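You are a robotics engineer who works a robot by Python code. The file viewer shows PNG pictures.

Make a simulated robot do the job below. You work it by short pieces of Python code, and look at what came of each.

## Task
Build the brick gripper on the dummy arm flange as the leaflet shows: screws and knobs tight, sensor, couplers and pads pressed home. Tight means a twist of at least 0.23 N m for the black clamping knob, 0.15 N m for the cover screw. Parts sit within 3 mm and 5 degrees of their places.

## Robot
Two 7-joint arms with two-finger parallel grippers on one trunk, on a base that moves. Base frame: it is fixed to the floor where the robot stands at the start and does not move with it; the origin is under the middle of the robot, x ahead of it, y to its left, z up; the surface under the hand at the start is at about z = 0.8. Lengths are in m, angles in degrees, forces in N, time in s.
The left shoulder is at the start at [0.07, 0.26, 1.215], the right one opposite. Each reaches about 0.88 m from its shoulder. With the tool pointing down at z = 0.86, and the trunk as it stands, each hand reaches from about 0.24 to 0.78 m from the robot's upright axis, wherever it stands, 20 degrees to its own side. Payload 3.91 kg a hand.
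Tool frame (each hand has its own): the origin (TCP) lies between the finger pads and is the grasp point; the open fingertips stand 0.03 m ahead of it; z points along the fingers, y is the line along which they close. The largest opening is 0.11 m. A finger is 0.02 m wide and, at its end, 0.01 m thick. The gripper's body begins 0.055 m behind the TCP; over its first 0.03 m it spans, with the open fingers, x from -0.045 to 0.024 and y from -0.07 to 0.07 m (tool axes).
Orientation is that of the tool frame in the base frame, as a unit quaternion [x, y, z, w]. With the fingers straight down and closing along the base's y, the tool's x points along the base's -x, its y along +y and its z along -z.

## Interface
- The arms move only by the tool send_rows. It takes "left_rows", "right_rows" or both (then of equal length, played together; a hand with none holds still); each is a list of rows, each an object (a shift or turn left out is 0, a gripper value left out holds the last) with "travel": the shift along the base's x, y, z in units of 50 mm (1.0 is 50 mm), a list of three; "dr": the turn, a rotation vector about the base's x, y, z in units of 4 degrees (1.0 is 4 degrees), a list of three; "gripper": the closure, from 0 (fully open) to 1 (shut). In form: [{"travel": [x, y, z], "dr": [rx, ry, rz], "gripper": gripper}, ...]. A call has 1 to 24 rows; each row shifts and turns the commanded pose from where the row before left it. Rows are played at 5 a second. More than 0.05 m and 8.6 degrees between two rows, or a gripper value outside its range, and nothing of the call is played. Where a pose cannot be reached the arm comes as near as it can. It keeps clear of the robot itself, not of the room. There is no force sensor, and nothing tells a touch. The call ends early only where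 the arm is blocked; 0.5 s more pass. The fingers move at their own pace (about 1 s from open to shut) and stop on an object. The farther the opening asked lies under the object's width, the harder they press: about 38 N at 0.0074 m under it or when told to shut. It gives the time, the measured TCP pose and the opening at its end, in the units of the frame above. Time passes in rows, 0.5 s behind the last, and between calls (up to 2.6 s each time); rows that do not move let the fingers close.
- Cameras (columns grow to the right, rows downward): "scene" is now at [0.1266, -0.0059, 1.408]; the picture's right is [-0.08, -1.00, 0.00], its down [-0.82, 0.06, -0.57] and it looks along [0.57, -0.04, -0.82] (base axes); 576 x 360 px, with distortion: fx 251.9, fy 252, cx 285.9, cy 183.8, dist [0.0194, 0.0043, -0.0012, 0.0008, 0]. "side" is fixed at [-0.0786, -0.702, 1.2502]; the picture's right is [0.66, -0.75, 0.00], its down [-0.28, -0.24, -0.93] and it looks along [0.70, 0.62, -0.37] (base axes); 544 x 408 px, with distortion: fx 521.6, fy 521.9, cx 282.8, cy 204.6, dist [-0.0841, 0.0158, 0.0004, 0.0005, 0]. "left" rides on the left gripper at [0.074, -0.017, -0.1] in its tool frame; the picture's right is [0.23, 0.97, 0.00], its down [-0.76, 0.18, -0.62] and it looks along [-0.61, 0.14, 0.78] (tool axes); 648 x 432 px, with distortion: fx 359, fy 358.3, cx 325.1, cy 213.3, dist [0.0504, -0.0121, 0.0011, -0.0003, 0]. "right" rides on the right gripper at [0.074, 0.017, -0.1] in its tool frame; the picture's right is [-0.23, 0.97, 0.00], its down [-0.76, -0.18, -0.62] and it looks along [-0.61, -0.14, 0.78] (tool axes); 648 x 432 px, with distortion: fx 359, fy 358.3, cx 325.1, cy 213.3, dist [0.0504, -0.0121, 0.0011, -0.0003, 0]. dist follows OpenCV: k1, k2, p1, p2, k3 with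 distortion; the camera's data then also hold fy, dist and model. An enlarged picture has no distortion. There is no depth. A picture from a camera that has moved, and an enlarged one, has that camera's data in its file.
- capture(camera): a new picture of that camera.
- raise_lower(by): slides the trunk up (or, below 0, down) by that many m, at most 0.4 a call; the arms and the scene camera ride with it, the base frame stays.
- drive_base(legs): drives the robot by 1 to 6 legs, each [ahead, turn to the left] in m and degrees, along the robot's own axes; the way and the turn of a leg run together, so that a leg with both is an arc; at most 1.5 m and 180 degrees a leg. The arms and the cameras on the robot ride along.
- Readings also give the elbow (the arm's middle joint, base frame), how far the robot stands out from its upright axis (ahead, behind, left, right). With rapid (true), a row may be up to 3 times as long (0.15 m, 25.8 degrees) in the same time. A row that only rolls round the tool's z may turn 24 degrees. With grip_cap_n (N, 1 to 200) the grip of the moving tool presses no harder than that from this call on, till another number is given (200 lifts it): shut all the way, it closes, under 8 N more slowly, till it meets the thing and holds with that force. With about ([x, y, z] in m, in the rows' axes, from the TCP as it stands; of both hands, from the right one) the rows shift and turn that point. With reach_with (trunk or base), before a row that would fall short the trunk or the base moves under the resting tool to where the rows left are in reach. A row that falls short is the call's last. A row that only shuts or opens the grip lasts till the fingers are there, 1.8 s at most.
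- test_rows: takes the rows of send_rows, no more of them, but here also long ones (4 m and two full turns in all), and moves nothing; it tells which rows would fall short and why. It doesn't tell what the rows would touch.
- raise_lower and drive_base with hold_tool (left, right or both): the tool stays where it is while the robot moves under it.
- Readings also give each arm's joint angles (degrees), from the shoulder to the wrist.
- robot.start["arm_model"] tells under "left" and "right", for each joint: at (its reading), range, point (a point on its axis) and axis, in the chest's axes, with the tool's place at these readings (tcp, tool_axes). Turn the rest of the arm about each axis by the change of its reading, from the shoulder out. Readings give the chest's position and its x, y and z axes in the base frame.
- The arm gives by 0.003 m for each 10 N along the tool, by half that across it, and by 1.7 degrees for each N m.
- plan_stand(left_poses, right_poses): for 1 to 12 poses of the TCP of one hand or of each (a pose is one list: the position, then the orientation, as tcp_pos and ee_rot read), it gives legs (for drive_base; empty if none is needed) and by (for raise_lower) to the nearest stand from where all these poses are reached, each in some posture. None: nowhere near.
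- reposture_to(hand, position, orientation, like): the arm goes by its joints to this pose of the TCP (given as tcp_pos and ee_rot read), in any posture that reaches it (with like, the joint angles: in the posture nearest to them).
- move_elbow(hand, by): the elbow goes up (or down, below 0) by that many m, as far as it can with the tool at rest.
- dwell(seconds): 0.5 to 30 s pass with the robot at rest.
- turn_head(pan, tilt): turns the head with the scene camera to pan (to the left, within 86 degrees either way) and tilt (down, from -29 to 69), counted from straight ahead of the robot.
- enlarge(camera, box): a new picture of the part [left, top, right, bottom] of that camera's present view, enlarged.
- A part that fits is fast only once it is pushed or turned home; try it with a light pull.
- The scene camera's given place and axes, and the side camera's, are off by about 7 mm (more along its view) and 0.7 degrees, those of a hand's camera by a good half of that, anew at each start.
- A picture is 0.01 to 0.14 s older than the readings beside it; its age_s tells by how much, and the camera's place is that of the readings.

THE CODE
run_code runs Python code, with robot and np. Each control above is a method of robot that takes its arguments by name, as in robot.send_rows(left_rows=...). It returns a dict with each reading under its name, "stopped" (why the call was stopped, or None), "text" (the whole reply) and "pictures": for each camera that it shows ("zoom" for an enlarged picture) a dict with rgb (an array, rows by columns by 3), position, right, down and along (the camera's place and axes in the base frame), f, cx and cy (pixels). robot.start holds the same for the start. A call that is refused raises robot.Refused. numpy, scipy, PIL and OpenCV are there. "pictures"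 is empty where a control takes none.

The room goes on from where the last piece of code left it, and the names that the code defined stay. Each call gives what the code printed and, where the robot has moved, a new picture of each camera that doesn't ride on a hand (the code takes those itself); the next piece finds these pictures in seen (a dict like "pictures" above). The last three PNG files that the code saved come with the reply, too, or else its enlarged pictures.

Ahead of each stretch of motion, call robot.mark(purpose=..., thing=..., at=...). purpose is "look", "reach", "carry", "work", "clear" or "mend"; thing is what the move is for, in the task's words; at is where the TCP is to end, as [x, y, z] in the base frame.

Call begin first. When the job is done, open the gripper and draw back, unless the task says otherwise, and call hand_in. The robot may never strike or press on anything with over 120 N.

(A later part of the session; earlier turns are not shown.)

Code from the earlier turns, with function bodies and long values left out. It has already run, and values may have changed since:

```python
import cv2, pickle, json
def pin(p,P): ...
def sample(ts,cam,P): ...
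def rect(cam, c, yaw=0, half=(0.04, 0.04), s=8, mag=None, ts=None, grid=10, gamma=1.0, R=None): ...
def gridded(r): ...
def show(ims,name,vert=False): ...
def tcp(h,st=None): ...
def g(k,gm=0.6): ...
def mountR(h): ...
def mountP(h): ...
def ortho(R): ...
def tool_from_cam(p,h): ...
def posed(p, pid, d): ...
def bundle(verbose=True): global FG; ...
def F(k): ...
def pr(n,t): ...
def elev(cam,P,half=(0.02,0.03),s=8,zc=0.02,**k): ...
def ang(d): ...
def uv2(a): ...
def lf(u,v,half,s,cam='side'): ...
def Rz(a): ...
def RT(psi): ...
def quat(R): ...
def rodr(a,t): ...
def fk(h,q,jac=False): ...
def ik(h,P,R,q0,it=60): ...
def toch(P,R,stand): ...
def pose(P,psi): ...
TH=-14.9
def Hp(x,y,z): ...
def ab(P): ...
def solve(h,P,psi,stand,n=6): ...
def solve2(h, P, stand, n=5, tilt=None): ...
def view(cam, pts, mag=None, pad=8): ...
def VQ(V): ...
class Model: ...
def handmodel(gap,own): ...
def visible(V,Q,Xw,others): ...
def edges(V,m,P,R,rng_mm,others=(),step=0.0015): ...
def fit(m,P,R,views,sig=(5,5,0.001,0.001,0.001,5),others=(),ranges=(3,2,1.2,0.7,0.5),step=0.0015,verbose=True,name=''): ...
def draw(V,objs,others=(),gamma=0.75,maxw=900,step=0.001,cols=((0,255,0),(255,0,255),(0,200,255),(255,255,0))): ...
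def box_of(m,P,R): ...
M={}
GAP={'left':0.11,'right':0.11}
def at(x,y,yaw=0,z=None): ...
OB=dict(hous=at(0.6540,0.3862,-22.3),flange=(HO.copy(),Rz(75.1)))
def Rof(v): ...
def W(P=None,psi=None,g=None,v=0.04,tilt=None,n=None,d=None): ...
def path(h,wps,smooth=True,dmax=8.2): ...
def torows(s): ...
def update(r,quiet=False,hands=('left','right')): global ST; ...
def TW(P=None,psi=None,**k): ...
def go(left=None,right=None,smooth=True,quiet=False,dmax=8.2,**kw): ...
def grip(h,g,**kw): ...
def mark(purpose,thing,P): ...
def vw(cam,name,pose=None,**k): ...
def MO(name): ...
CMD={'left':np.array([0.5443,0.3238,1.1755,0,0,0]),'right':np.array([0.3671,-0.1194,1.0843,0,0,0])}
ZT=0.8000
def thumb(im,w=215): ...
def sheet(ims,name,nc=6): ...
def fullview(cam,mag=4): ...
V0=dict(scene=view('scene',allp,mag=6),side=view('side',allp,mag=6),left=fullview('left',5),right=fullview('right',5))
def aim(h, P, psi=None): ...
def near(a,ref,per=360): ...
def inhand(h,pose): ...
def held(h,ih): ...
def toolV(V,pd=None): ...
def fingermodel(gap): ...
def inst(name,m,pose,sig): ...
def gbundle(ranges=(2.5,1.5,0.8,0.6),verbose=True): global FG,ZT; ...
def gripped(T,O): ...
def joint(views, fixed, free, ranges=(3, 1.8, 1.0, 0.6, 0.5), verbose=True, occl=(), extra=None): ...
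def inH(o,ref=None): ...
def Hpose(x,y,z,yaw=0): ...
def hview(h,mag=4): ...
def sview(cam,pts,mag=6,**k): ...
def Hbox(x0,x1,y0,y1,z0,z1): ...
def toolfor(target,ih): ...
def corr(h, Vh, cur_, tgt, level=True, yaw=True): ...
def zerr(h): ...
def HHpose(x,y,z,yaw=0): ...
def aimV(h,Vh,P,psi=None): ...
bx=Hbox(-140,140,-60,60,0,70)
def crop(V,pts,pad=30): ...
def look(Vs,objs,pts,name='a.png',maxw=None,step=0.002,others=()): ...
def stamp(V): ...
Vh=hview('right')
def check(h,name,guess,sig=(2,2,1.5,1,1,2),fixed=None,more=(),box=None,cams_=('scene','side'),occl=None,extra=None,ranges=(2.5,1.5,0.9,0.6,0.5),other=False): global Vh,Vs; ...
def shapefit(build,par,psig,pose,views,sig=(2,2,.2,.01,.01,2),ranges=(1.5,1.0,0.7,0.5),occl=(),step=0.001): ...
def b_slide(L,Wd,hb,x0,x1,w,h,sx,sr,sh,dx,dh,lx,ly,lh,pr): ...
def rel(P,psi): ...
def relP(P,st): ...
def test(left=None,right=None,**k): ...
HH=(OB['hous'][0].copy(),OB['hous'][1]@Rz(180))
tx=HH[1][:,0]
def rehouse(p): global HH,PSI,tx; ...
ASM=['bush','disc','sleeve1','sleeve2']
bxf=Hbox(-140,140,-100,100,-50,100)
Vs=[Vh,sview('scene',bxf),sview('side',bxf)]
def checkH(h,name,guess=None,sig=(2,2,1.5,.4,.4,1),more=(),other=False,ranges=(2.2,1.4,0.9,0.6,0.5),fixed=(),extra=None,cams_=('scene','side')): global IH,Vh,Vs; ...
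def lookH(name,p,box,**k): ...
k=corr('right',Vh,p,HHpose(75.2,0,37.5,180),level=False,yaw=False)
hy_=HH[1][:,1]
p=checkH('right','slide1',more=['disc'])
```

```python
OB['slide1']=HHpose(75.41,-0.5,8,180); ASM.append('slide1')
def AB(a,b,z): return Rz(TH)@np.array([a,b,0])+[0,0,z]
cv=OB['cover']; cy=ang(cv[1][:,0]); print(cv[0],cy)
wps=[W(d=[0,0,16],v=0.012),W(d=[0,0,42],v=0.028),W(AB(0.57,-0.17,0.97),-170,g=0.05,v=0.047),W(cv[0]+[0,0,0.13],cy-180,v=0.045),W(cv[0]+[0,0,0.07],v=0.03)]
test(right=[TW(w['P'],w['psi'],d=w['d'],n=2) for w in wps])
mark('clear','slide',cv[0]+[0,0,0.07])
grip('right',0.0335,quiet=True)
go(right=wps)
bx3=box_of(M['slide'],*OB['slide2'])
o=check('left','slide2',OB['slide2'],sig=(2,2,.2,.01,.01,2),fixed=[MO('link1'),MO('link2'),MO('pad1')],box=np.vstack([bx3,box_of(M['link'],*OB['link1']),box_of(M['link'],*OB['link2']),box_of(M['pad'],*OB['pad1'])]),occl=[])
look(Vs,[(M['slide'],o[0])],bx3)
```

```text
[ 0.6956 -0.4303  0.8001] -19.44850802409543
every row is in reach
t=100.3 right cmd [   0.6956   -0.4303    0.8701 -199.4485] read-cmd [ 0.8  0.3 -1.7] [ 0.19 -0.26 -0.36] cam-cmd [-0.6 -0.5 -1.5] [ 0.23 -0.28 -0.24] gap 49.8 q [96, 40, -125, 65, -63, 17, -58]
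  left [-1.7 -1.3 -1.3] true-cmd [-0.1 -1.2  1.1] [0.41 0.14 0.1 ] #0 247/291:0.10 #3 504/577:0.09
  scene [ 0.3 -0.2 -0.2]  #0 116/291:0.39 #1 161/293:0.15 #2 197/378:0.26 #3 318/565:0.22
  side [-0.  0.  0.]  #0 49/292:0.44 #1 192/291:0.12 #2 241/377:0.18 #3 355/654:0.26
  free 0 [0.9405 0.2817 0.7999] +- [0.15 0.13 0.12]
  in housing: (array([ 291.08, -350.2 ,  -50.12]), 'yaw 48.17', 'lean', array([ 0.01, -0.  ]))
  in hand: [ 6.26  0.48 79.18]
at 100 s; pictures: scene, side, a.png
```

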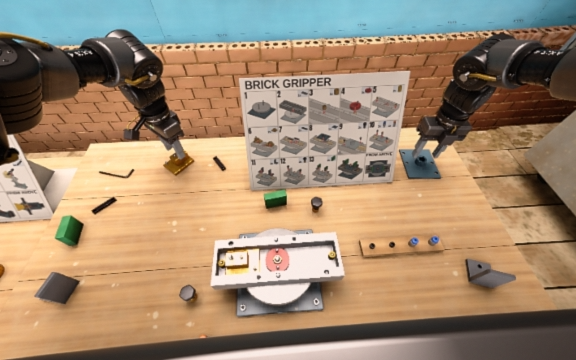

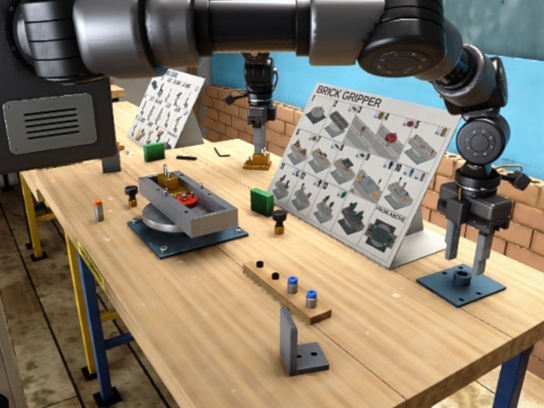

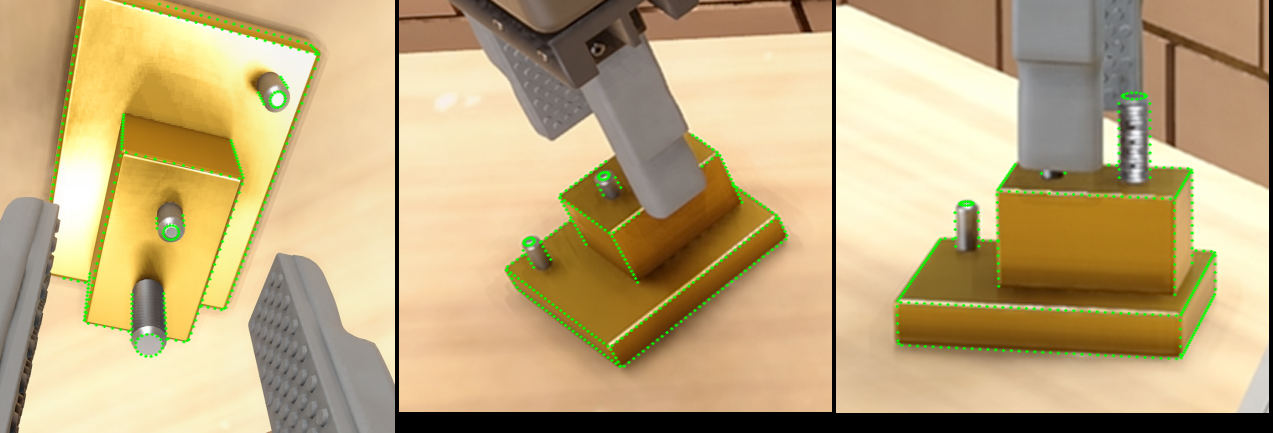

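```python
p_=o[0]
P,psi=aimV('left',Vh,p_[0]+p_[1]@[-0.006,0,0.0495],ang(p_[1][:,0])-180)
go(left=[W(P,psi,v=0.015)]); grip('left',0.0)
o=check('left','slide2',p_,sig=(2,2,.2,.01,.01,2),fixed=[],cams_=())
T=toolV(Vh); IH=(T[1].T@(o[0][0]-T[0]),T[1].T@o[0][1])
P,psi=toolfor(HHpose(-75.5,0,43,0),IH); psi=near(psi,-105); P=P+[0.0003,0.001,-0.0005]; print(P,psi)
wps=[W(d=[0,0,14],v=0.014),W(d=[-45,0,105],v=0.035),W(P+[0,0,0.032],psi,v=0.04),W(P,v=0.012)]
test(left=[TW(w['P'],w['psi'],d=w['d'],n=2) for w in wps]+[TW(d=[0,0,-36])])
mark('carry','slide',P-[0,0,0.035])
go(left=wps)
p=checkH('left','slide2',more=['disc','slide1'])
lookH('slide2',p,Hbox(-140,30,-45,45,10,100))
```

```text
t=101.9 left cmd [  0.9439   0.2779   0.8483 -56.6883] read-cmd [-1.3 -0.8  0.9] [ 0.36  0.19 -0.03] cam-cmd [-0.5  0.4  1.6] [0.24 0.1  0.1 ] gap 46.2 q [91, 16, -125, 52, -62, 21, 88]
t=103.1 left cmd [  0.9439   0.2779   0.8483 -56.6883] read-cmd [-0.8 -0.8  0.9] [ 0.36  0.19 -0.03] cam-cmd [-0.   0.4  1.6] [0.21 0.09 0.1 ] gap 27.8 q [91, 16, -125, 52, -62, 21, 88]
  left [-0.3 -0.6 -0.9] true-cmd [-0.4 -0.3  0.7] [0.34 0.12 0.02] #0 394/491:0.09
  free 0 [0.9406 0.2817 0.7999] +- [0.64 0.64 0.19]
  in housing: (array([ 291.04, -350.34,  -50.11]), 'yaw 48.67', 'lean', array([ 0.01, -0.  ]))
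  in hand: [ 4.68 -0.3  49.09]
[0.5076 0.0126 0.9415] -105.33441967091626
every row is in reach
t=107.9 left cmd [   0.5076    0.0126    0.9415 -105.3344] read-cmd [ 0.8 -0.7 -0.4] [ 0.07 -0.09  0.38] cam-cmd [ 1.4 -0.1 -1.6] [ 0.15 -0.01  0.37] gap 27.8 q [104, -19, -104, 113, -68, 6, 130]
  left [-1.6 -0.8  1.1] true-cmd [-0.2 -0.9 -0.5] [ 0.11 -0.11  0.38] #0 43/57:0.14 #1 393/474:0.09 #2 140/140:0.09
  scene [-0.1 -0.2  0.4]  #0 53/151:0.46 #1 59/180:0.37 #2 497/570:0.11 #3 135/204:0.14 #4 261/537:0.31
  side [-0.2 -0.2  0. ]  #0 104/155:0.14 #1 385/565:0.20 #2 575/643:0.09 #3 40/70:0.27 #4 225/391:0.23
  free 0 [0.5081 0.0166 0.892 ] +- [0.12 0.13 0.12]
   disc (array([-0.07,  0.61,  7.76]), 'yaw -179.80', 'lean', array([0.37, 0.13]))
   slide1 (array([75.22,  0.01,  8.02]), 'yaw -179.81', 'lean', array([-0.,  0.]))
>> slide2 in housing: (array([-75.77,   0.25,  42.07]), 'yaw 0.17', 'lean', array([ 0.21, -0.52])) in hand: [ 4.72 -0.59 49.01]
at 108 s; pictures: scene, side, a.png
```

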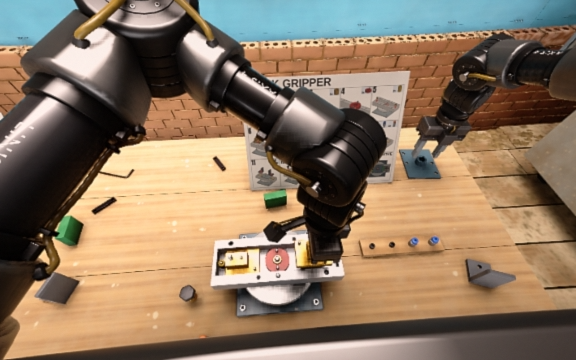

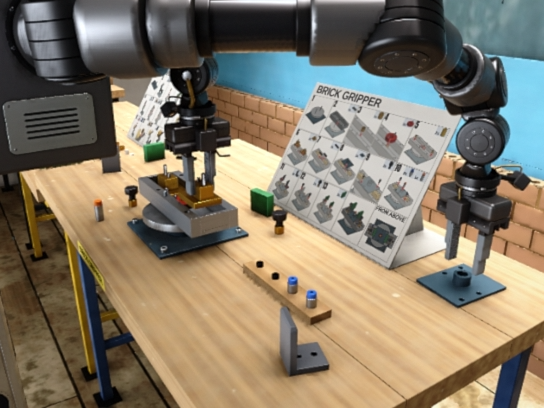

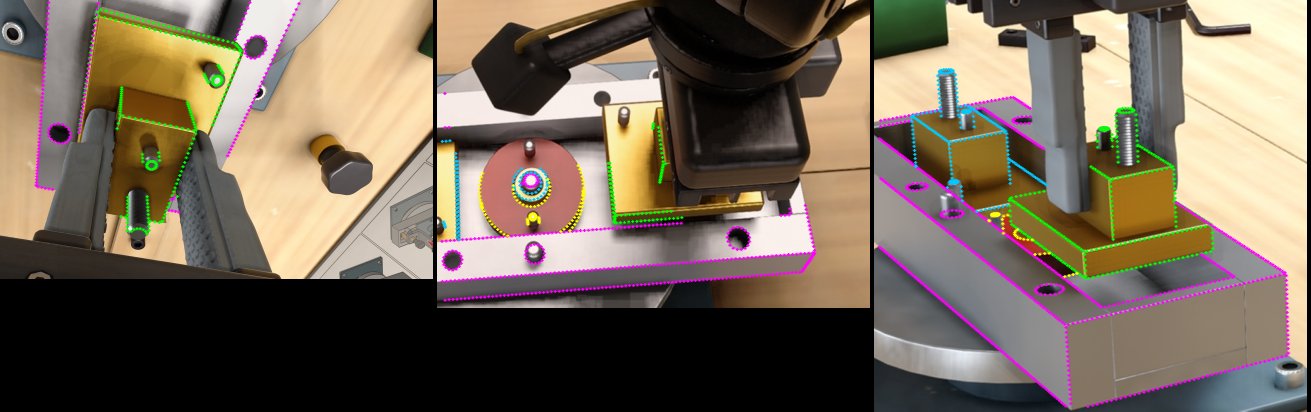

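```python
go(left=[W(d=np.r_[0,0,-8.3]+tx*0.3,v=0.003)])
p=checkH('left','slide2',sig=(2,2,1.5,.2,.2,1))
lookH('slide2',p,Hbox(-140,30,-45,45,10,100))
```

```text
t=109.1 left cmd [   0.5077    0.0129    0.9332 -105.3344] read-cmd [-0.1 -1.6 -0.6] [ 0.16 -0.02  0.38] cam-cmd [ 1.1 -0.7  0.1] [0.2  0.06 0.42] gap 27.8 q [103, -19, -105, 112, -68, 5, 130]
  left [-1.6 -0.7  0.1] true-cmd [-0.5 -1.3  0.2] [ 0.15 -0.03  0.33] #0 50/55:0.11 #1 394/480:0.09 #2 143/143:0.06
  scene [-0.  -0.2  0.2]  #0 53/152:0.48 #1 93/181:0.27 #2 489/565:0.12
  side [-0.2 -0.2 -0.1]  #0 101/155:0.16 #1 362/544:0.20 #2 538/640:0.09
  free 0 [0.5077 0.0164 0.8846] +- [0.11 0.12 0.12]
>> slide2 in housing: (array([-75.86,   0.55,  34.67]), 'yaw 0.21', 'lean', array([ 0.25, -0.7 ])) in hand: [ 4.76 -0.69 48.85]
at 109 s; pictures: scene, side, a.png
```

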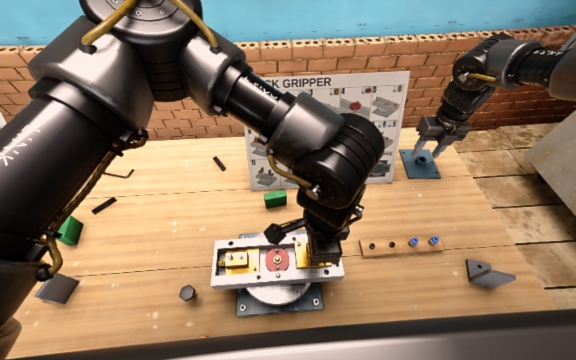

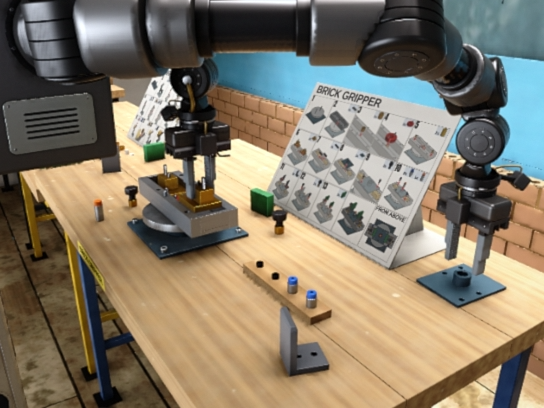

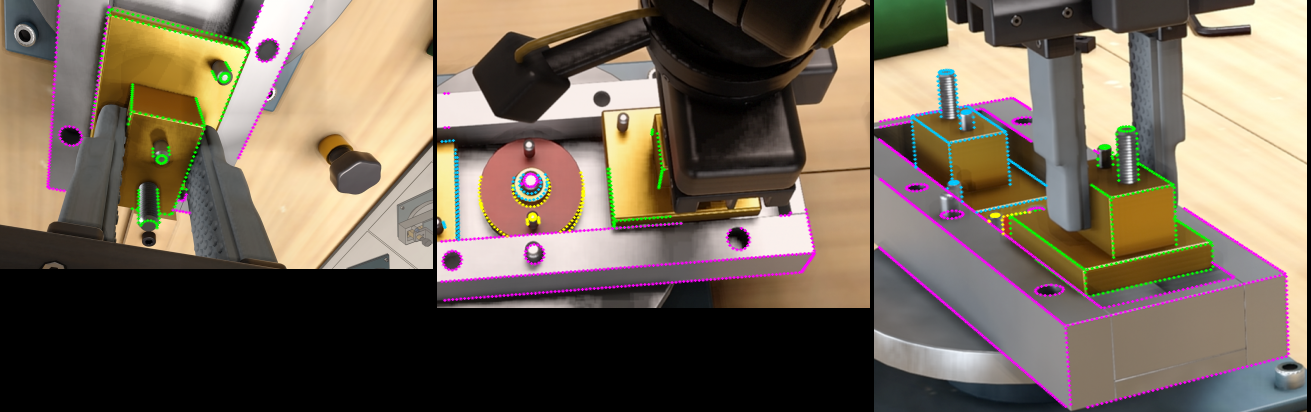

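```python
go(left=[W(d=np.r_[0,0,-4]+tx*0.5-hy_*0.3,v=0.004),W(d=[0,0,-6],v=0.003)])
if zerr('left')<1.8: go(left=[W(d=[0,0,-16.3],v=0.006)])
p=checkH('left','slide2',sig=(2,2,1.5,.2,.2,1),more=['disc'])
lookH('slide2',p,Hbox(-140,30,-45,45,10,100))
```

```text
t=110.6 left cmd [   0.5081    0.0133    0.9232 -105.3344] read-cmd [-0.   0.6 -0.5] [ 0.16 -0.02  0.38] cam-cmd [ 0.1 -0.6  1.6] [0.14 0.05 0.38] gap 27.8 q [102, -19, -106, 112, -68, 4, 130]
t=112.1 left cmd [   0.5081    0.0133    0.9069 -105.3344] read-cmd [-0.3  0.9  0.5] [ 0.07 -0.09  0.38] cam-cmd [0.7 0.1 1.1] [ 0.15 -0.04  0.43] gap 27.8 q [100, -20, -108, 111, -67, 2, 129]
  left [-2.  -1.1 -0.7] true-cmd [-1.2 -0.9  0.4] [ 0.11 -0.05  0.32] #0 42/47:0.10 #1 367/484:0.09 #2 150/153:0.08
  scene [-0.3 -0.5  0.4]  #0 65/151:0.32 #1 29/80:0.75 #2 394/530:0.10 #3 102/160:0.21
  side [-0.1 -0.   0. ]  #0 112/177:0.15 #1 152/233:0.18 #2 568/640:0.08 #3 51/75:0.19
  free 0 [0.5077 0.0175 0.8588] +- [0.11 0.11 0.12]
   disc (array([-0.4 ,  0.57,  7.88]), 'yaw -179.63', 'lean', array([0.37, 0.13]))
>> slide2 in housing: (array([-74.73,   0.77,   8.8 ]), 'yaw -0.21', 'lean', array([ 0.06, -0.65])) in hand: [ 5.08 -0.58 48.58]
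at 112 s; pictures: scene, side, a.png
```

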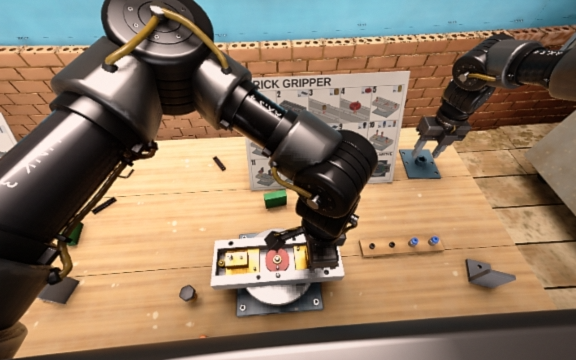

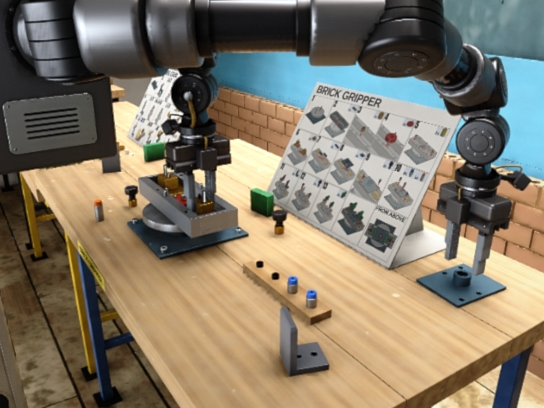

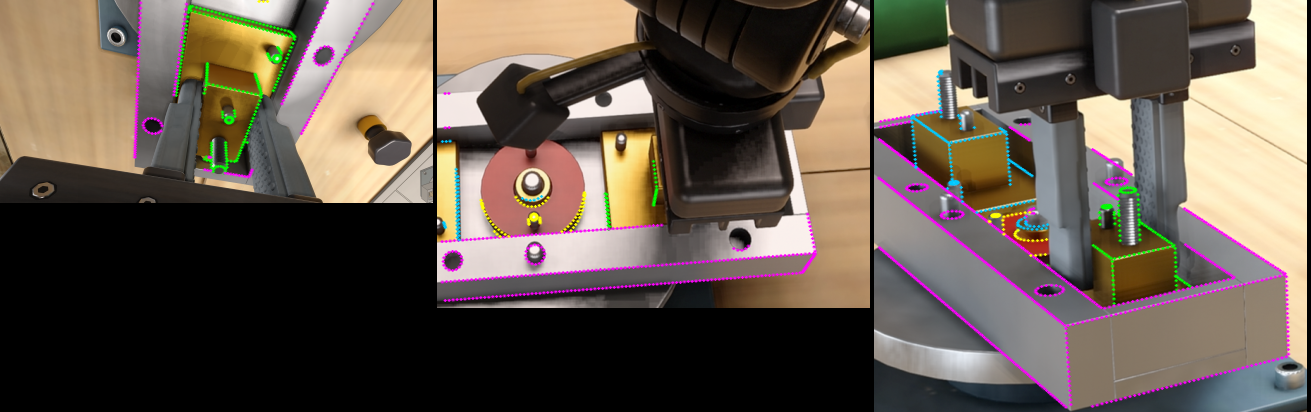

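```python
go(left=[W(d=np.r_[0,0,-0.4]-tx*0.8-hy_*0.2,n=1)],smooth=False)
p=checkH('left','slide2',sig=(2,2,1.5,.2,.2,1),more=['disc'])
def rectV(V,pose,half,s=8,gamma=0.8,grid=5):
    c=pose[0]; ex,ey=pose[1][:,0],pose[1][:,1]; nx,ny=int(half[0]*s),int(half[1]*s)
    X,Y=np.meshgrid(np.arange(-nx,nx+1)/s/1000,-np.arange(-ny,ny+1)/s/1000); Pw=c+X[...,None]*ex+Y[...,None]*ey
    uv=pin(VQ(V),Pw.reshape(-1,3)).reshape(X.shape+(2,)).astype(np.float32); im=cv2.remap(V['rgb'],uv[...,0],uv[...,1],cv2.INTER_CUBIC)
    return dict(im=(255*(im/255.)**gamma).astype(np.uint8),s=s,nx=nx,ny=ny,grid=grid)
show([rectV(V,HHpose(0,0,32),(62,30),s=10) for V in Vs[:2]],'a.png',True)
```

```text
t=112.5 left cmd [   0.5081    0.0125    0.9065 -105.3344] read-cmd [ 0.1 -0.9  0.7] [ 0.16 -0.02  0.38] cam-cmd [1.4 0.2 1.5] [ 0.22 -0.03  0.49] gap 27.8 q [100, -20, -108, 111, -67, 2, 129]
  left [-2.6 -1.2 -0.8] true-cmd [-1.2 -1.   0.7] [ 0.2  -0.04  0.32] #0 44/46:0.09 #1 410/481:0.08 #2 146/148:0.07
  scene [-0.3 -0.5  0.4]  #0 62/153:0.36 #1 21/84:0.70 #2 399/533:0.09 #3 103/161:0.17
  side [-0.2 -0.2  0.1]  #0 114/177:0.17 #1 161/230:0.20 #2 568/639:0.09 #3 55/77:0.18
  free 0 [0.5077 0.0168 0.8587] +- [0.11 0.11 0.12]
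   disc (array([-0.35,  0.53,  7.85]), 'yaw -179.59', 'lean', array([0.37, 0.13]))
>> slide2 in housing: (array([-75.45,   0.54,   8.67]), 'yaw -0.18', 'lean', array([-0.16, -0.63])) in hand: [ 5.2  -0.59 48.57]
at 113 s; pictures: scene, side, a.png
```

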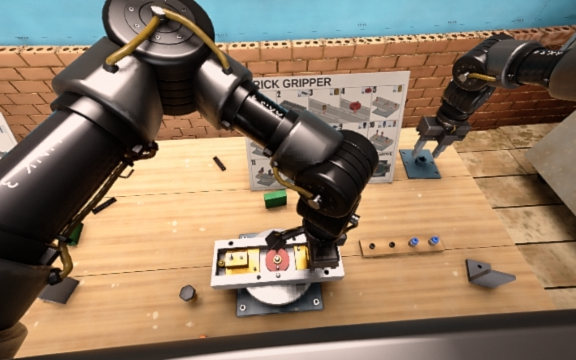

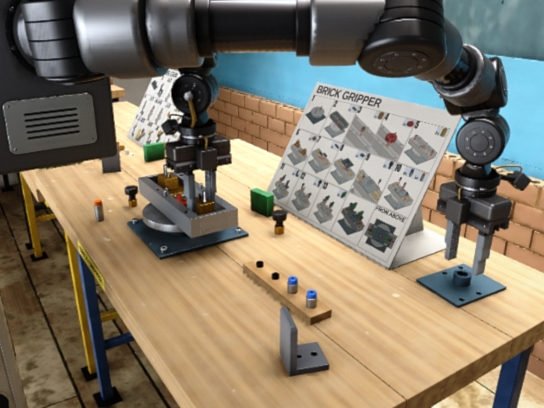

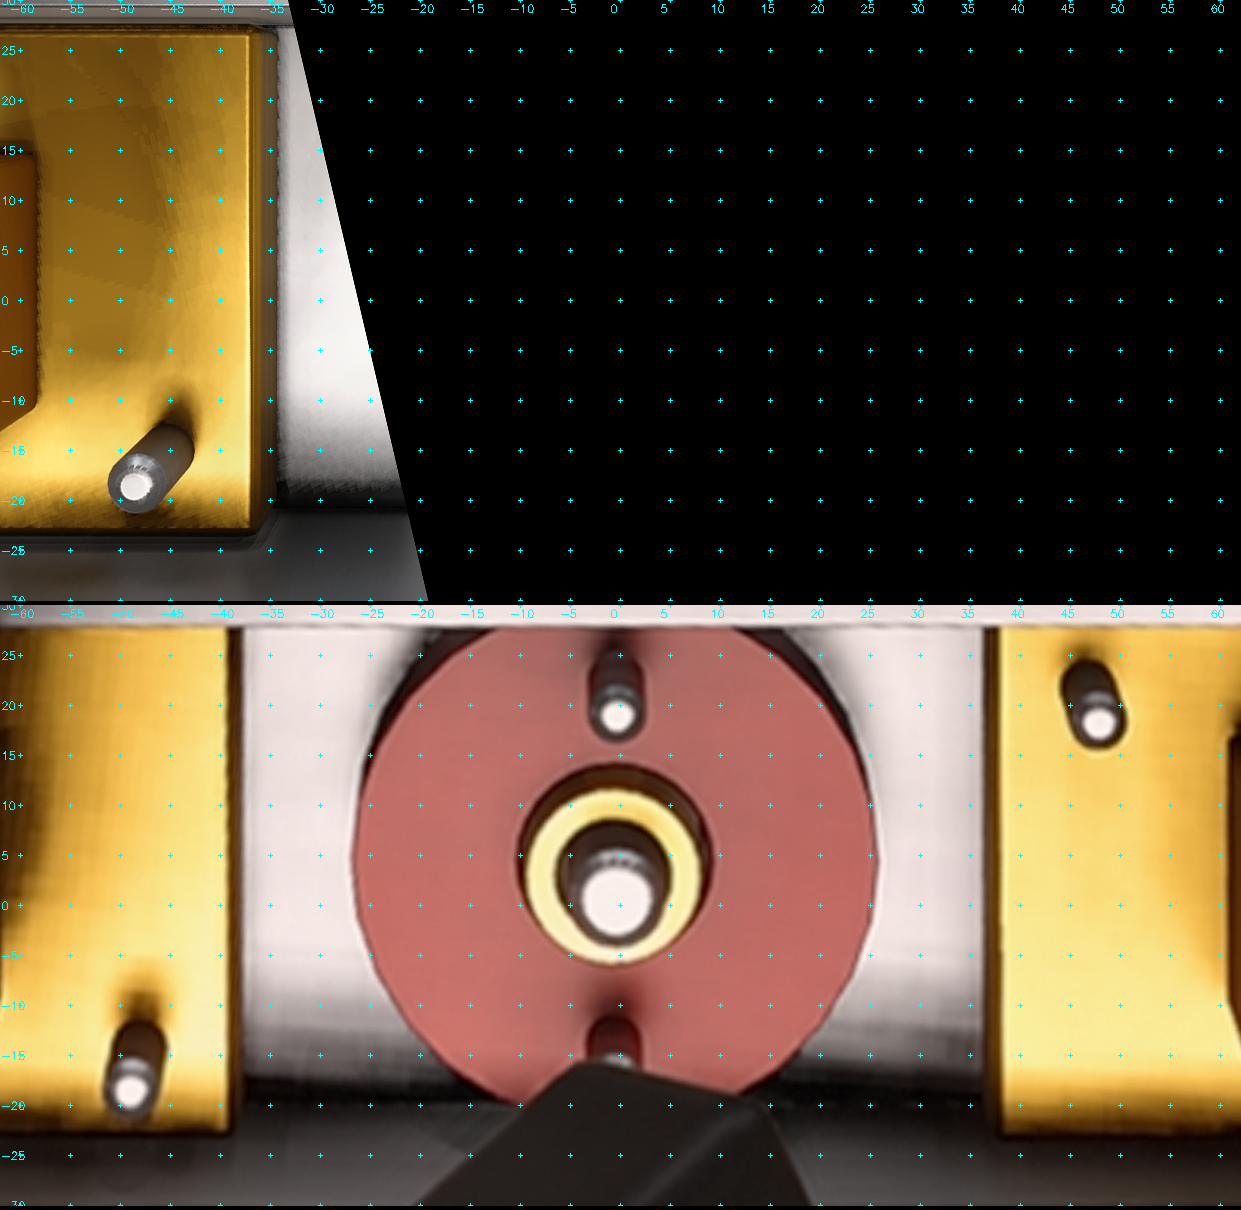

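```python
OB['slide2']=HHpose(-76,0.3,8,0); ASM.append('slide2')
L2=OB['link2']; ly=ang(L2[1][:,0]); print(L2[0],ly)
mark('clear','slide',CMD['left'][:3]+[0,0,0.06])
grip('left',0.0335,quiet=True)
mark('reach','link',L2[0]+[0,0,0.0355])
go(left=[W(d=[0,0,16],v=0.012),W(d=[0,0,48],v=0.028),W([0.75,0.37,0.96],-72,g=0.028,v=0.047),W(L2[0]+[0,0,0.095],ly,v=0.04),W(L2[0]+[0,0,0.052],v=0.02)])
bx3=box_of(M['link'],*L2)
o=check('left','link2',L2,sig=(2,2,.2,.01,.01,2),fixed=[MO('hous'),MO('pad2'),MO('jaw2')],box=np.vstack([bx3,bx,box_of(M['pad'],*OB['pad2'])]),occl=[MO(n) for n in ASM])
def b_link(L,w,h,hx,r): return Model().B(-L,L,-w,w,0,h).O(hx,0,h,r).O(-hx,0,h,r)
VLK=list(Vs)
LP,m_,p_=shapefit(b_link,dict(L=30.5,w=6.6,h=7.7,hx=24,r=3.7),{},(np.r_[o[0][0][:2],ZT],o[0][1]),Vs+[V0['left']],sig=(2,2,.1,.01,.01,2))
look(Vs,[(m_,p_)],np.vstack([bx3,bx3+[0,0,0.025]]))
```

```text
[0.8523 0.4915 0.7999] -62.19034326166932
t=118.5 left cmd [  0.8523   0.4915   0.8519 -62.1903] read-cmd [-1.5  0.3 -0.7] [ 0.41  0.02 -0.07] cam-cmd [-0.2  0.8 -1.3] [0.34 0.07 0.03] gap 28.7 q [96, 53, -123, 87, -63, 5, 77]
  left [-0.7 -0.7 -0.1] true-cmd [-0.9  0.1 -1.5] [ 0.37  0.06 -0.03] #3 276/292:0.15
  scene [-0.2 -0.3  0.2]  #0 664/832:0.09 #1 219/378:0.22 #2 203/374:0.23 #3 136/246:0.14
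  side [-0.2 -0.  -0. ]  #0 680/822:0.12 #1 287/377:0.13 #3 193/291:0.10
  free 0 [0.8524 0.4913 0.8   ] +- [0.22 0.21 0.14]
  in housing: (array([ 471.52, -211.1 ,  -50.05]), 'yaw -137.32', 'lean', array([0.  , 0.01]))
  in hand: [-1.02  0.6  50.5 ]
  true-cmd [-1.2  0.8 -0.5]
  true-cmd [ 0.2 -0.  -0.3]
L=30.87(0.04), w=6.73(0.02), h=7.29(0.06), hx=24.12(0.06), r=3.75(0.03)
at 119 s; pictures: scene, side, a.png
```

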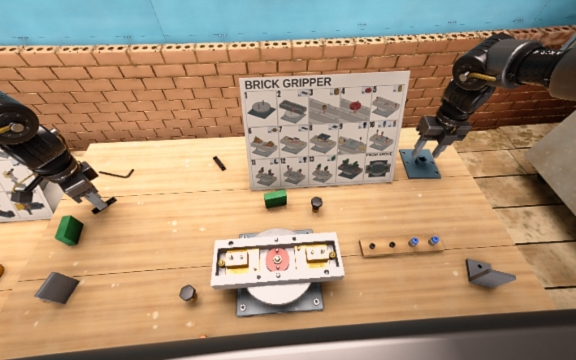

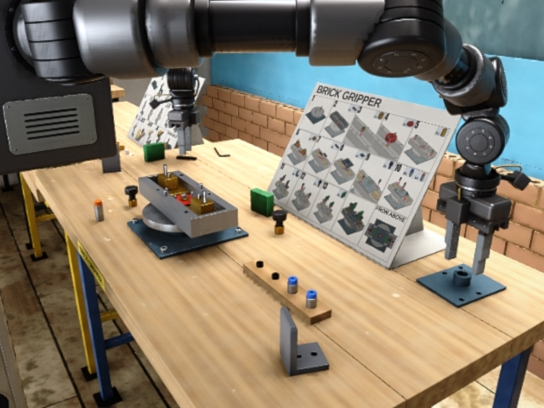

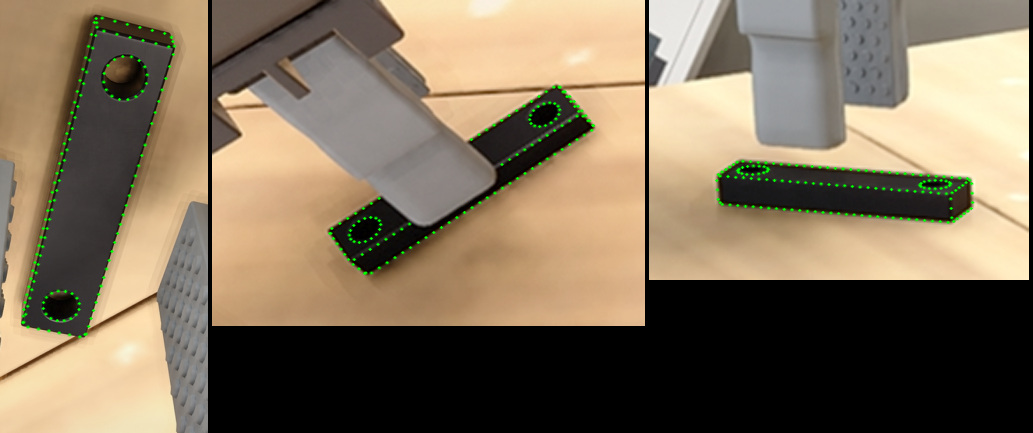

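```python
M['link']=m_; OB['link2']=p_
P,psi=aimV('left',Vh,p_[0]+[0,0,0.0350],ang(p_[1][:,0]))
go(left=[W(P,psi,v=0.008,g=0.022)])
o=check('left','link2',p_,sig=(.3,.3,.05,.01,.01,1),fixed=[MO('hous'),MO('pad2'),MO('jaw2')],box=np.vstack([bx3,bx,box_of(M['pad'],*OB['pad2'])]),occl=[MO(n) for n in ASM])
def fmodel(gap):
    m=Model(); g=gap*500
    for sg in(1,-1):
        a,b=sorted([sg*(g+1),sg*(g+10.5)]); m.Q(-10,10,a,b,30)
    return m
def fdraw(V,h,objs,pts):
    U=crop(V,pts); U=dict(U); U['hands']={}
    return draw(U,[(fmodel(GAP[h]),toolV(Vh))]+objs,maxw=640,step=0.001)
show([fdraw(V,'left',[(M['link'],o[0])],np.vstack([bx3,bx3+[0,0,0.015]])) for V in (Vs[0],Vs[2])],'a.png')
```

```text
t=120.0 left cmd [  0.8537   0.4906   0.8355 -62.1558] read-cmd [ 0.4 -0.1 -0.1] [ 0.26 -0.02 -0.11] cam-cmd [0.8 0.  0.8] [ 0.32 -0.05 -0.01] gap 21.7 q [94, 52, -123, 86, -61, 4, 77]
  left [-1.4  0.1 -0.7] true-cmd [-0.6  0.1  0. ] [ 0.27 -0.02 -0.06] #3 152/218:0.04
  scene [-0.2 -0.2  0.3]  #0 664/832:0.09 #1 208/378:0.21 #2 200/374:0.24 #3 163/223:0.17
  side [-0.2 -0.  -0. ]  #0 675/822:0.11 #1 282/377:0.14 #3 143/237:0.20
  free 0 [0.8525 0.4915 0.8   ] +- [0.15 0.14 0.05]
  in housing: (array([ 471.78, -211.2 ,  -50.01]), 'yaw -137.39', 'lean', array([0.  , 0.01]))
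  in hand: [ 0.84 -0.29 35.48]
at 120 s; pictures: scene, side, a.png
```

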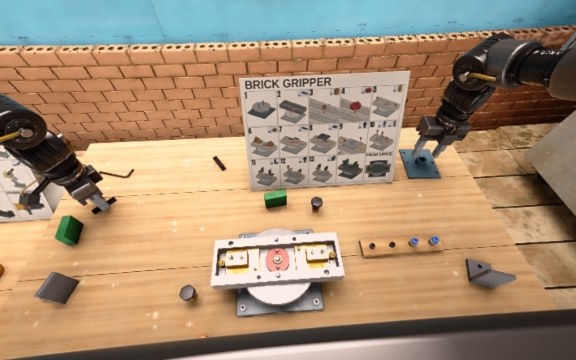

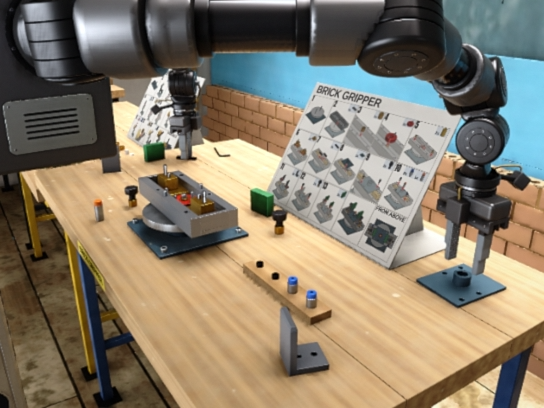

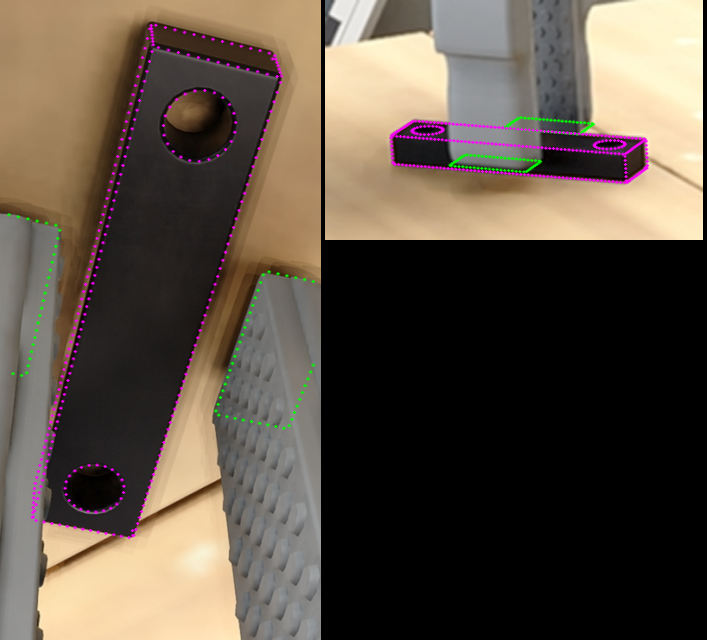

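```python
go(left=[W(d=[0,0,-0.6],n=1)],smooth=False,quiet=True)
grip('left',0.0,grip_cap_n=16)
mark('carry','link',HHpose(23.8,18.7,66.2)[0])
go(left=[W(d=[0,0,16],v=0.008)])
IH=(np.array([0.0008,0,0.035]),toolV(Vh)[1].T@o[0][1])
o=check('left','link2',None,sig=(1,1,2,2,2,1),fixed=[MO('hous'),MO('pad2'),MO('jaw2')],box=np.vstack([bx3,bx3+[0,0,0.03],bx,box_of(M['pad'],*OB['pad2'])]),occl=[MO(n) for n in ASM])
T=toolV(Vh); IH=(T[1].T@(o[0][0]-T[0]),T[1].T@o[0][1]); print(IH)
b_=box_of(M['link'],*o[0]); show([fdraw(V,'left',[(M['link'],o[0])],np.vstack([b_,b_+[0,0,0.015]])) for V in (Vs[0],Vs[2])],'a.png')
```

```text
t=121.5 left cmd [  0.8537   0.4906   0.8349 -62.1558] read-cmd [-0.7  0.6 -0.7] [ 0.35 -0.08 -0.11] cam-cmd [1.  0.9 1.3] [ 0.3  -0.05  0.07] gap 13.1 q [95, 51, -125, 86, -60, 5, 77]
t=122.7 left cmd [  0.8537   0.4906   0.8509 -62.1558] read-cmd [ 0.1 -0.4  1.4] [ 0.26 -0.02 -0.11] cam-cmd [ 0.7 -0.5  0.3] [0.35 0.11 0.03] gap 13.1 q [97, 52, -124, 87, -62, 5, 78]
  left [-1.6  0.5 -0.5] true-cmd [-0.9  0.  -0.2] [ 0.28  0.04 -0.04] #3 148/176:0.09
  scene [-0.3 -0.3  0.4]  #0 677/832:0.09 #1 204/378:0.24 #2 208/374:0.25 #3 146/224:0.15
  side [-0.2 -0.  -0. ]  #0 679/822:0.11 #1 286/377:0.13 #3 124/239:0.27
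  free 0 [0.8528 0.4916 0.8159] +- [0.26 0.23 0.22]
  in housing: (array([ 471.94, -211.45,  -34.08]), 'yaw -137.13', 'lean', array([-2.46,  2.03]))
  in hand: [ 0.68  0.44 34.71]
(array([0.0007, 0.0004, 0.0347]), array([[-1.    ,  0.0038, -0.0032],
       [ 0.004 ,  0.9986, -0.0535],
       [ 0.003 , -0.0535, -0.9986]]))
at 123 s; pictures: scene, side, a.png
```

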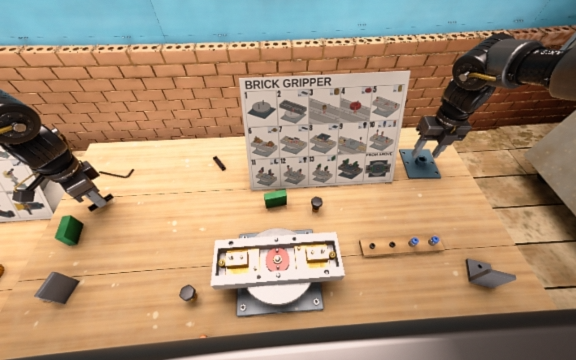

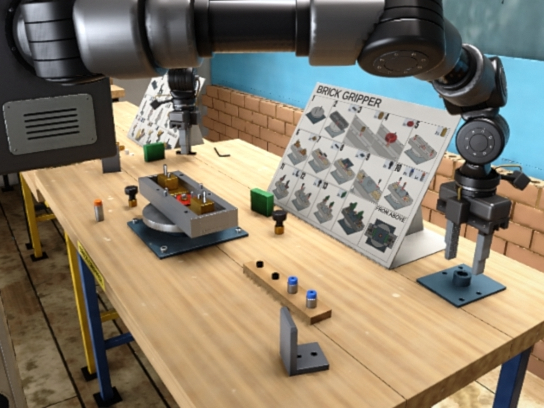

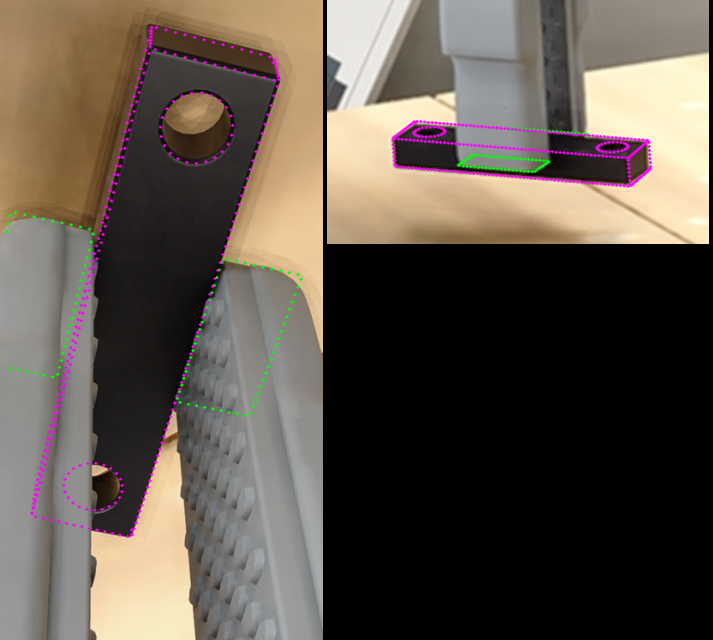

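```python
Vs=[sview('scene',bxf),sview('side',bxf)]
nm=['disc','slide1','slide2']
o=joint(Vs,[MO('flange')],[(M['hous'],OB['hous'],(.5,.5,.15,.03,.03,.4))]+[(M[n.rstrip('12')],OB[n],(.7,.7,.15,.01,.01,1)) for n in nm],ranges=(1.5,1,0.6,0.5))
rehouse(o[0])
for n,p in zip(nm,o[1:]): OB[n]=p; print(n,inH(p,HH))
rv=rectV(Vs[0],HHpose(0,0,32),(62,30),s=10)
def blob(rv,x,y,R=2.6):
    s=rv['s']; cx,cy=rv['nx']+x*s,rv['ny']-y*s; g=rv['im'].astype(float).min(2); Y,X=np.mgrid[:g.shape[0],:g.shape[1]]
    for _ in range(4):
        m=(X-cx)**2+(Y-cy)**2<(R*s)**2; t=g[m].max()*0.78; w=m&(g>t); cx,cy=X[w].mean(),Y[w].mean()
    return np.round([(cx-rv['nx'])/s,(rv['ny']-cy)/s,np.sqrt(w.sum()/np.pi)/s],2)
PINS={k:blob(rv,*v) for k,v in dict(dA=(-0.3,19),sA=(47.9,18.3),dB=(-0.5,-18),sB=(-49,-18.4)).items()}; print(PINS)
show([rv],'b.png')
IH=(np.array([0.0007,0.0,0.0349]),np.diag([-1.,1,-1]))
cA=(PINS['dA'][:2]+PINS['sA'][:2])/2; yA=ang(PINS['sA'][:2]-PINS['dA'][:2])
P,psi=toolfor(HHpose(cA[0],cA[1],37.5,180+yA),IH); psi=near(psi,-105); P=P+[0.0004,0.0009,0]; print(P,psi)
go(left=[W(d=[-30,-40,100],v=0.035),W(P+[0,0,0.045],psi,v=0.04),W(P,v=0.015)])
p=checkH('left','link2',sig=(1.5,1.5,1,.3,.3,1),fixed=['disc','slide1'])
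lookH('link2',p,Hbox(-20,70,-10,50,20,60))
```

```text
scene [-0.3 -0.3  0.7]  #0 115/226:0.29 #1 677/855:0.12 #2 216/329:0.16 #3 259/559:0.34 #4 314/559:0.23
  side [-0.1 -0.1 -0. ]  #0 112/177:0.22 #1 688/808:0.11 #2 96/166:0.25 #3 265/437:0.22 #4 201/301:0.13
  free 0 [0.5277 0.0896 0.8499] +- [0.12 0.16 0.1 ]
disc (array([-0.15,  0.67,  7.88]), 'yaw 179.90', 'lean', array([0.37, 0.13]))
slide1 (array([75.23,  0.15,  8.06]), 'yaw 180.00', 'lean', array([-0.,  0.]))
slide2 (array([-76.01,   0.64,   8.15]), 'yaw -0.21', 'lean', array([-0.,  0.]))
{'dA': array([ 0.04, 18.95,  1.45]), 'sA': array([48.25, 18.22,  1.46]), 'dB': array([ -0.21, -17.91,   1.51]), 'sB': array([-48.84, -18.61,   1.45])}
[0.5162 0.1179 0.9223] -105.71939959361434
t=127.2 left cmd [   0.5162    0.1179    0.9223 -105.7194] read-cmd [-0.7 -1.2  0.2] [0.18 0.14 0.03] cam-cmd [ 0.4 -0.1  2.2] [ 0.21  0.05 -0.05] gap 13.1 q [101, -8, -107, 133, -69, -4, 137]
  left [-1.  -0.4 -1.2] true-cmd [-0.6 -0.5  1. ] [ 0.15  0.08 -0.05] #0 128/140:0.09 #1 67/72:0.10 #2 176/242:0.22 #3 162/170:0.13 #4 167/170:0.04
  scene [-0.2 -0.3  0.6]  #0 34/131:0.50 #1 41/80:0.27 #2 7/10:0.07 #3 29/30:0.06 #4 388/469:0.08
  side [-0.2 -0.2  0. ]  #0 118/177:0.17 #1 97/153:0.24 #2 116/183:0.15 #3 124/168:0.14 #4 657/759:0.10
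  free 0 [0.5156 0.1183 0.8892] +- [0.07 0.08 0.12]
>> link2 in housing: (array([24.68, 18.92, 39.14]), 'yaw 179.31', 'lean', array([-0.18, -0.25])) in hand: [ 0.89 -0.12 34.1 ]
at 127 s; pictures: scene, side, b.png, a.png
```

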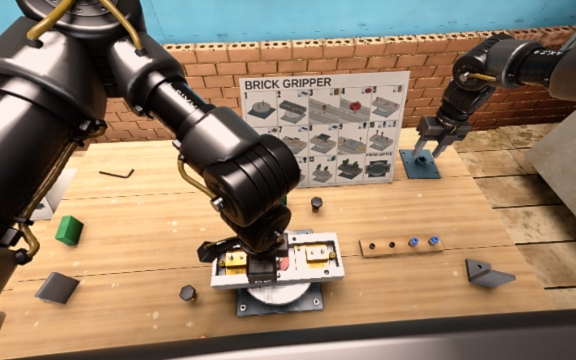

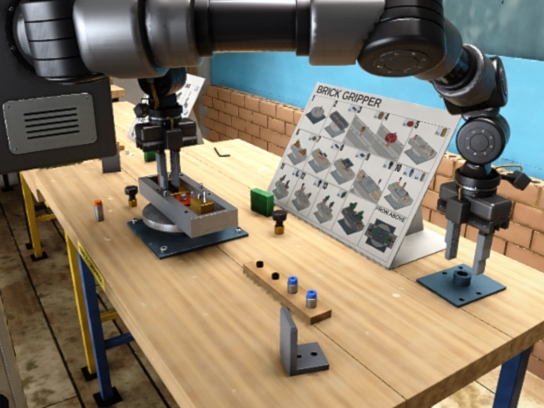

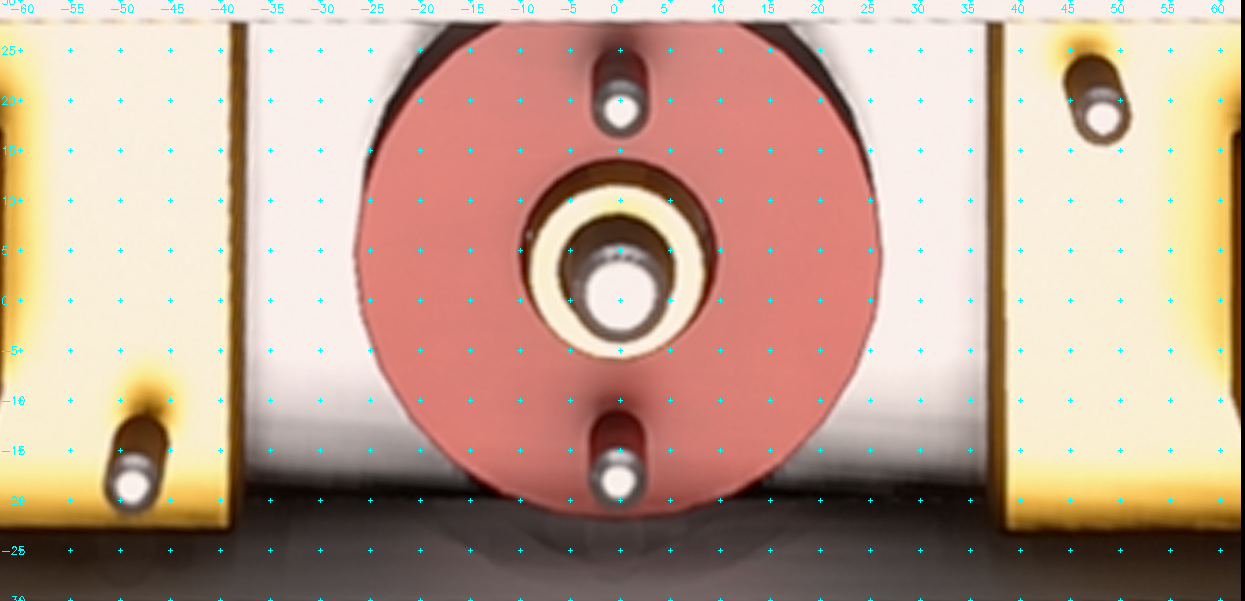

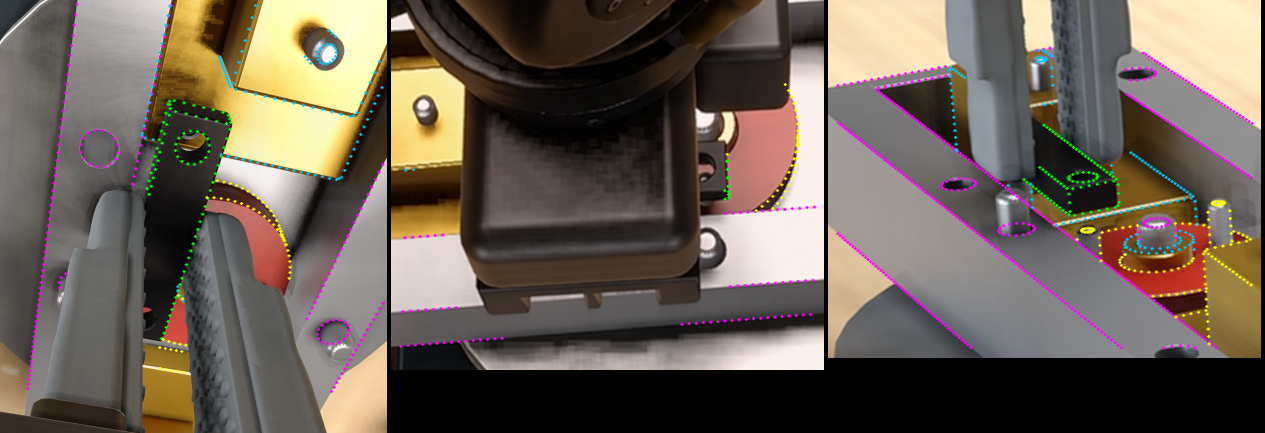

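```python
k=corr('left',Vh,p,HHpose(cA[0],cA[1],34.0,180+yA),level=False)
go(left=[W(**k,v=0.003),W(d=[0,0,-1.9],n=1)])
p=checkH('left','link2',sig=(1.5,1.5,1,.3,.3,1),fixed=['disc','slide1'])
print('fingertips at',inH(toolV(Vh),HH)[0][2]-30)
lookH('link2',p,Hbox(-20,70,-10,50,20,50))
show([rectV(Vs[0],HHpose(48,18.3,39.5),(14,12),s=20,gamma=0.55),rectV(Vs[1],HHpose(0,18.9,39.5),(14,12),s=20,gamma=0.55)],'b.png')
```

```text
t=128.2 left cmd [   0.5163    0.1173    0.9153 -105.895 ] read-cmd [ 1.5 -0.7  0.8] [0.18 0.14 0.21] cam-cmd [ 0.3 -1.7  0.9] [0.13 0.11 0.2 ] gap 13.1 q [100, -8, -108, 132, -69, -5, 137]
  left [-0.9  1.  -0.1] true-cmd [-0.5 -0.7  0.9] [0.15 0.09 0.19] #0 125/139:0.10 #1 76/97:0.16 #2 168/241:0.21 #3 167/175:0.13 #4 167/171:0.05
  scene [-0.1 -0.4 -0.1]  #0 29/128:0.52 #1 50/75:0.22 #4 360/464:0.09
  side [-0.2 -0.1  0.1]  #0 112/177:0.16 #1 86/128:0.24 #2 93/130:0.20 #3 115/158:0.12 #4 657/739:0.10
  free 0 [0.5158 0.1176 0.8822] +- [0.07 0.12 0.13]
>> link2 in housing: (array([24.  , 18.46, 32.1 ]), 'yaw 179.45', 'lean', array([-0.2 , -0.45])) in hand: [ 0.94 -0.17 33.97]
fingertips at 36.06999999999999
at 128 s; pictures: scene, side, a.png, b.png
```

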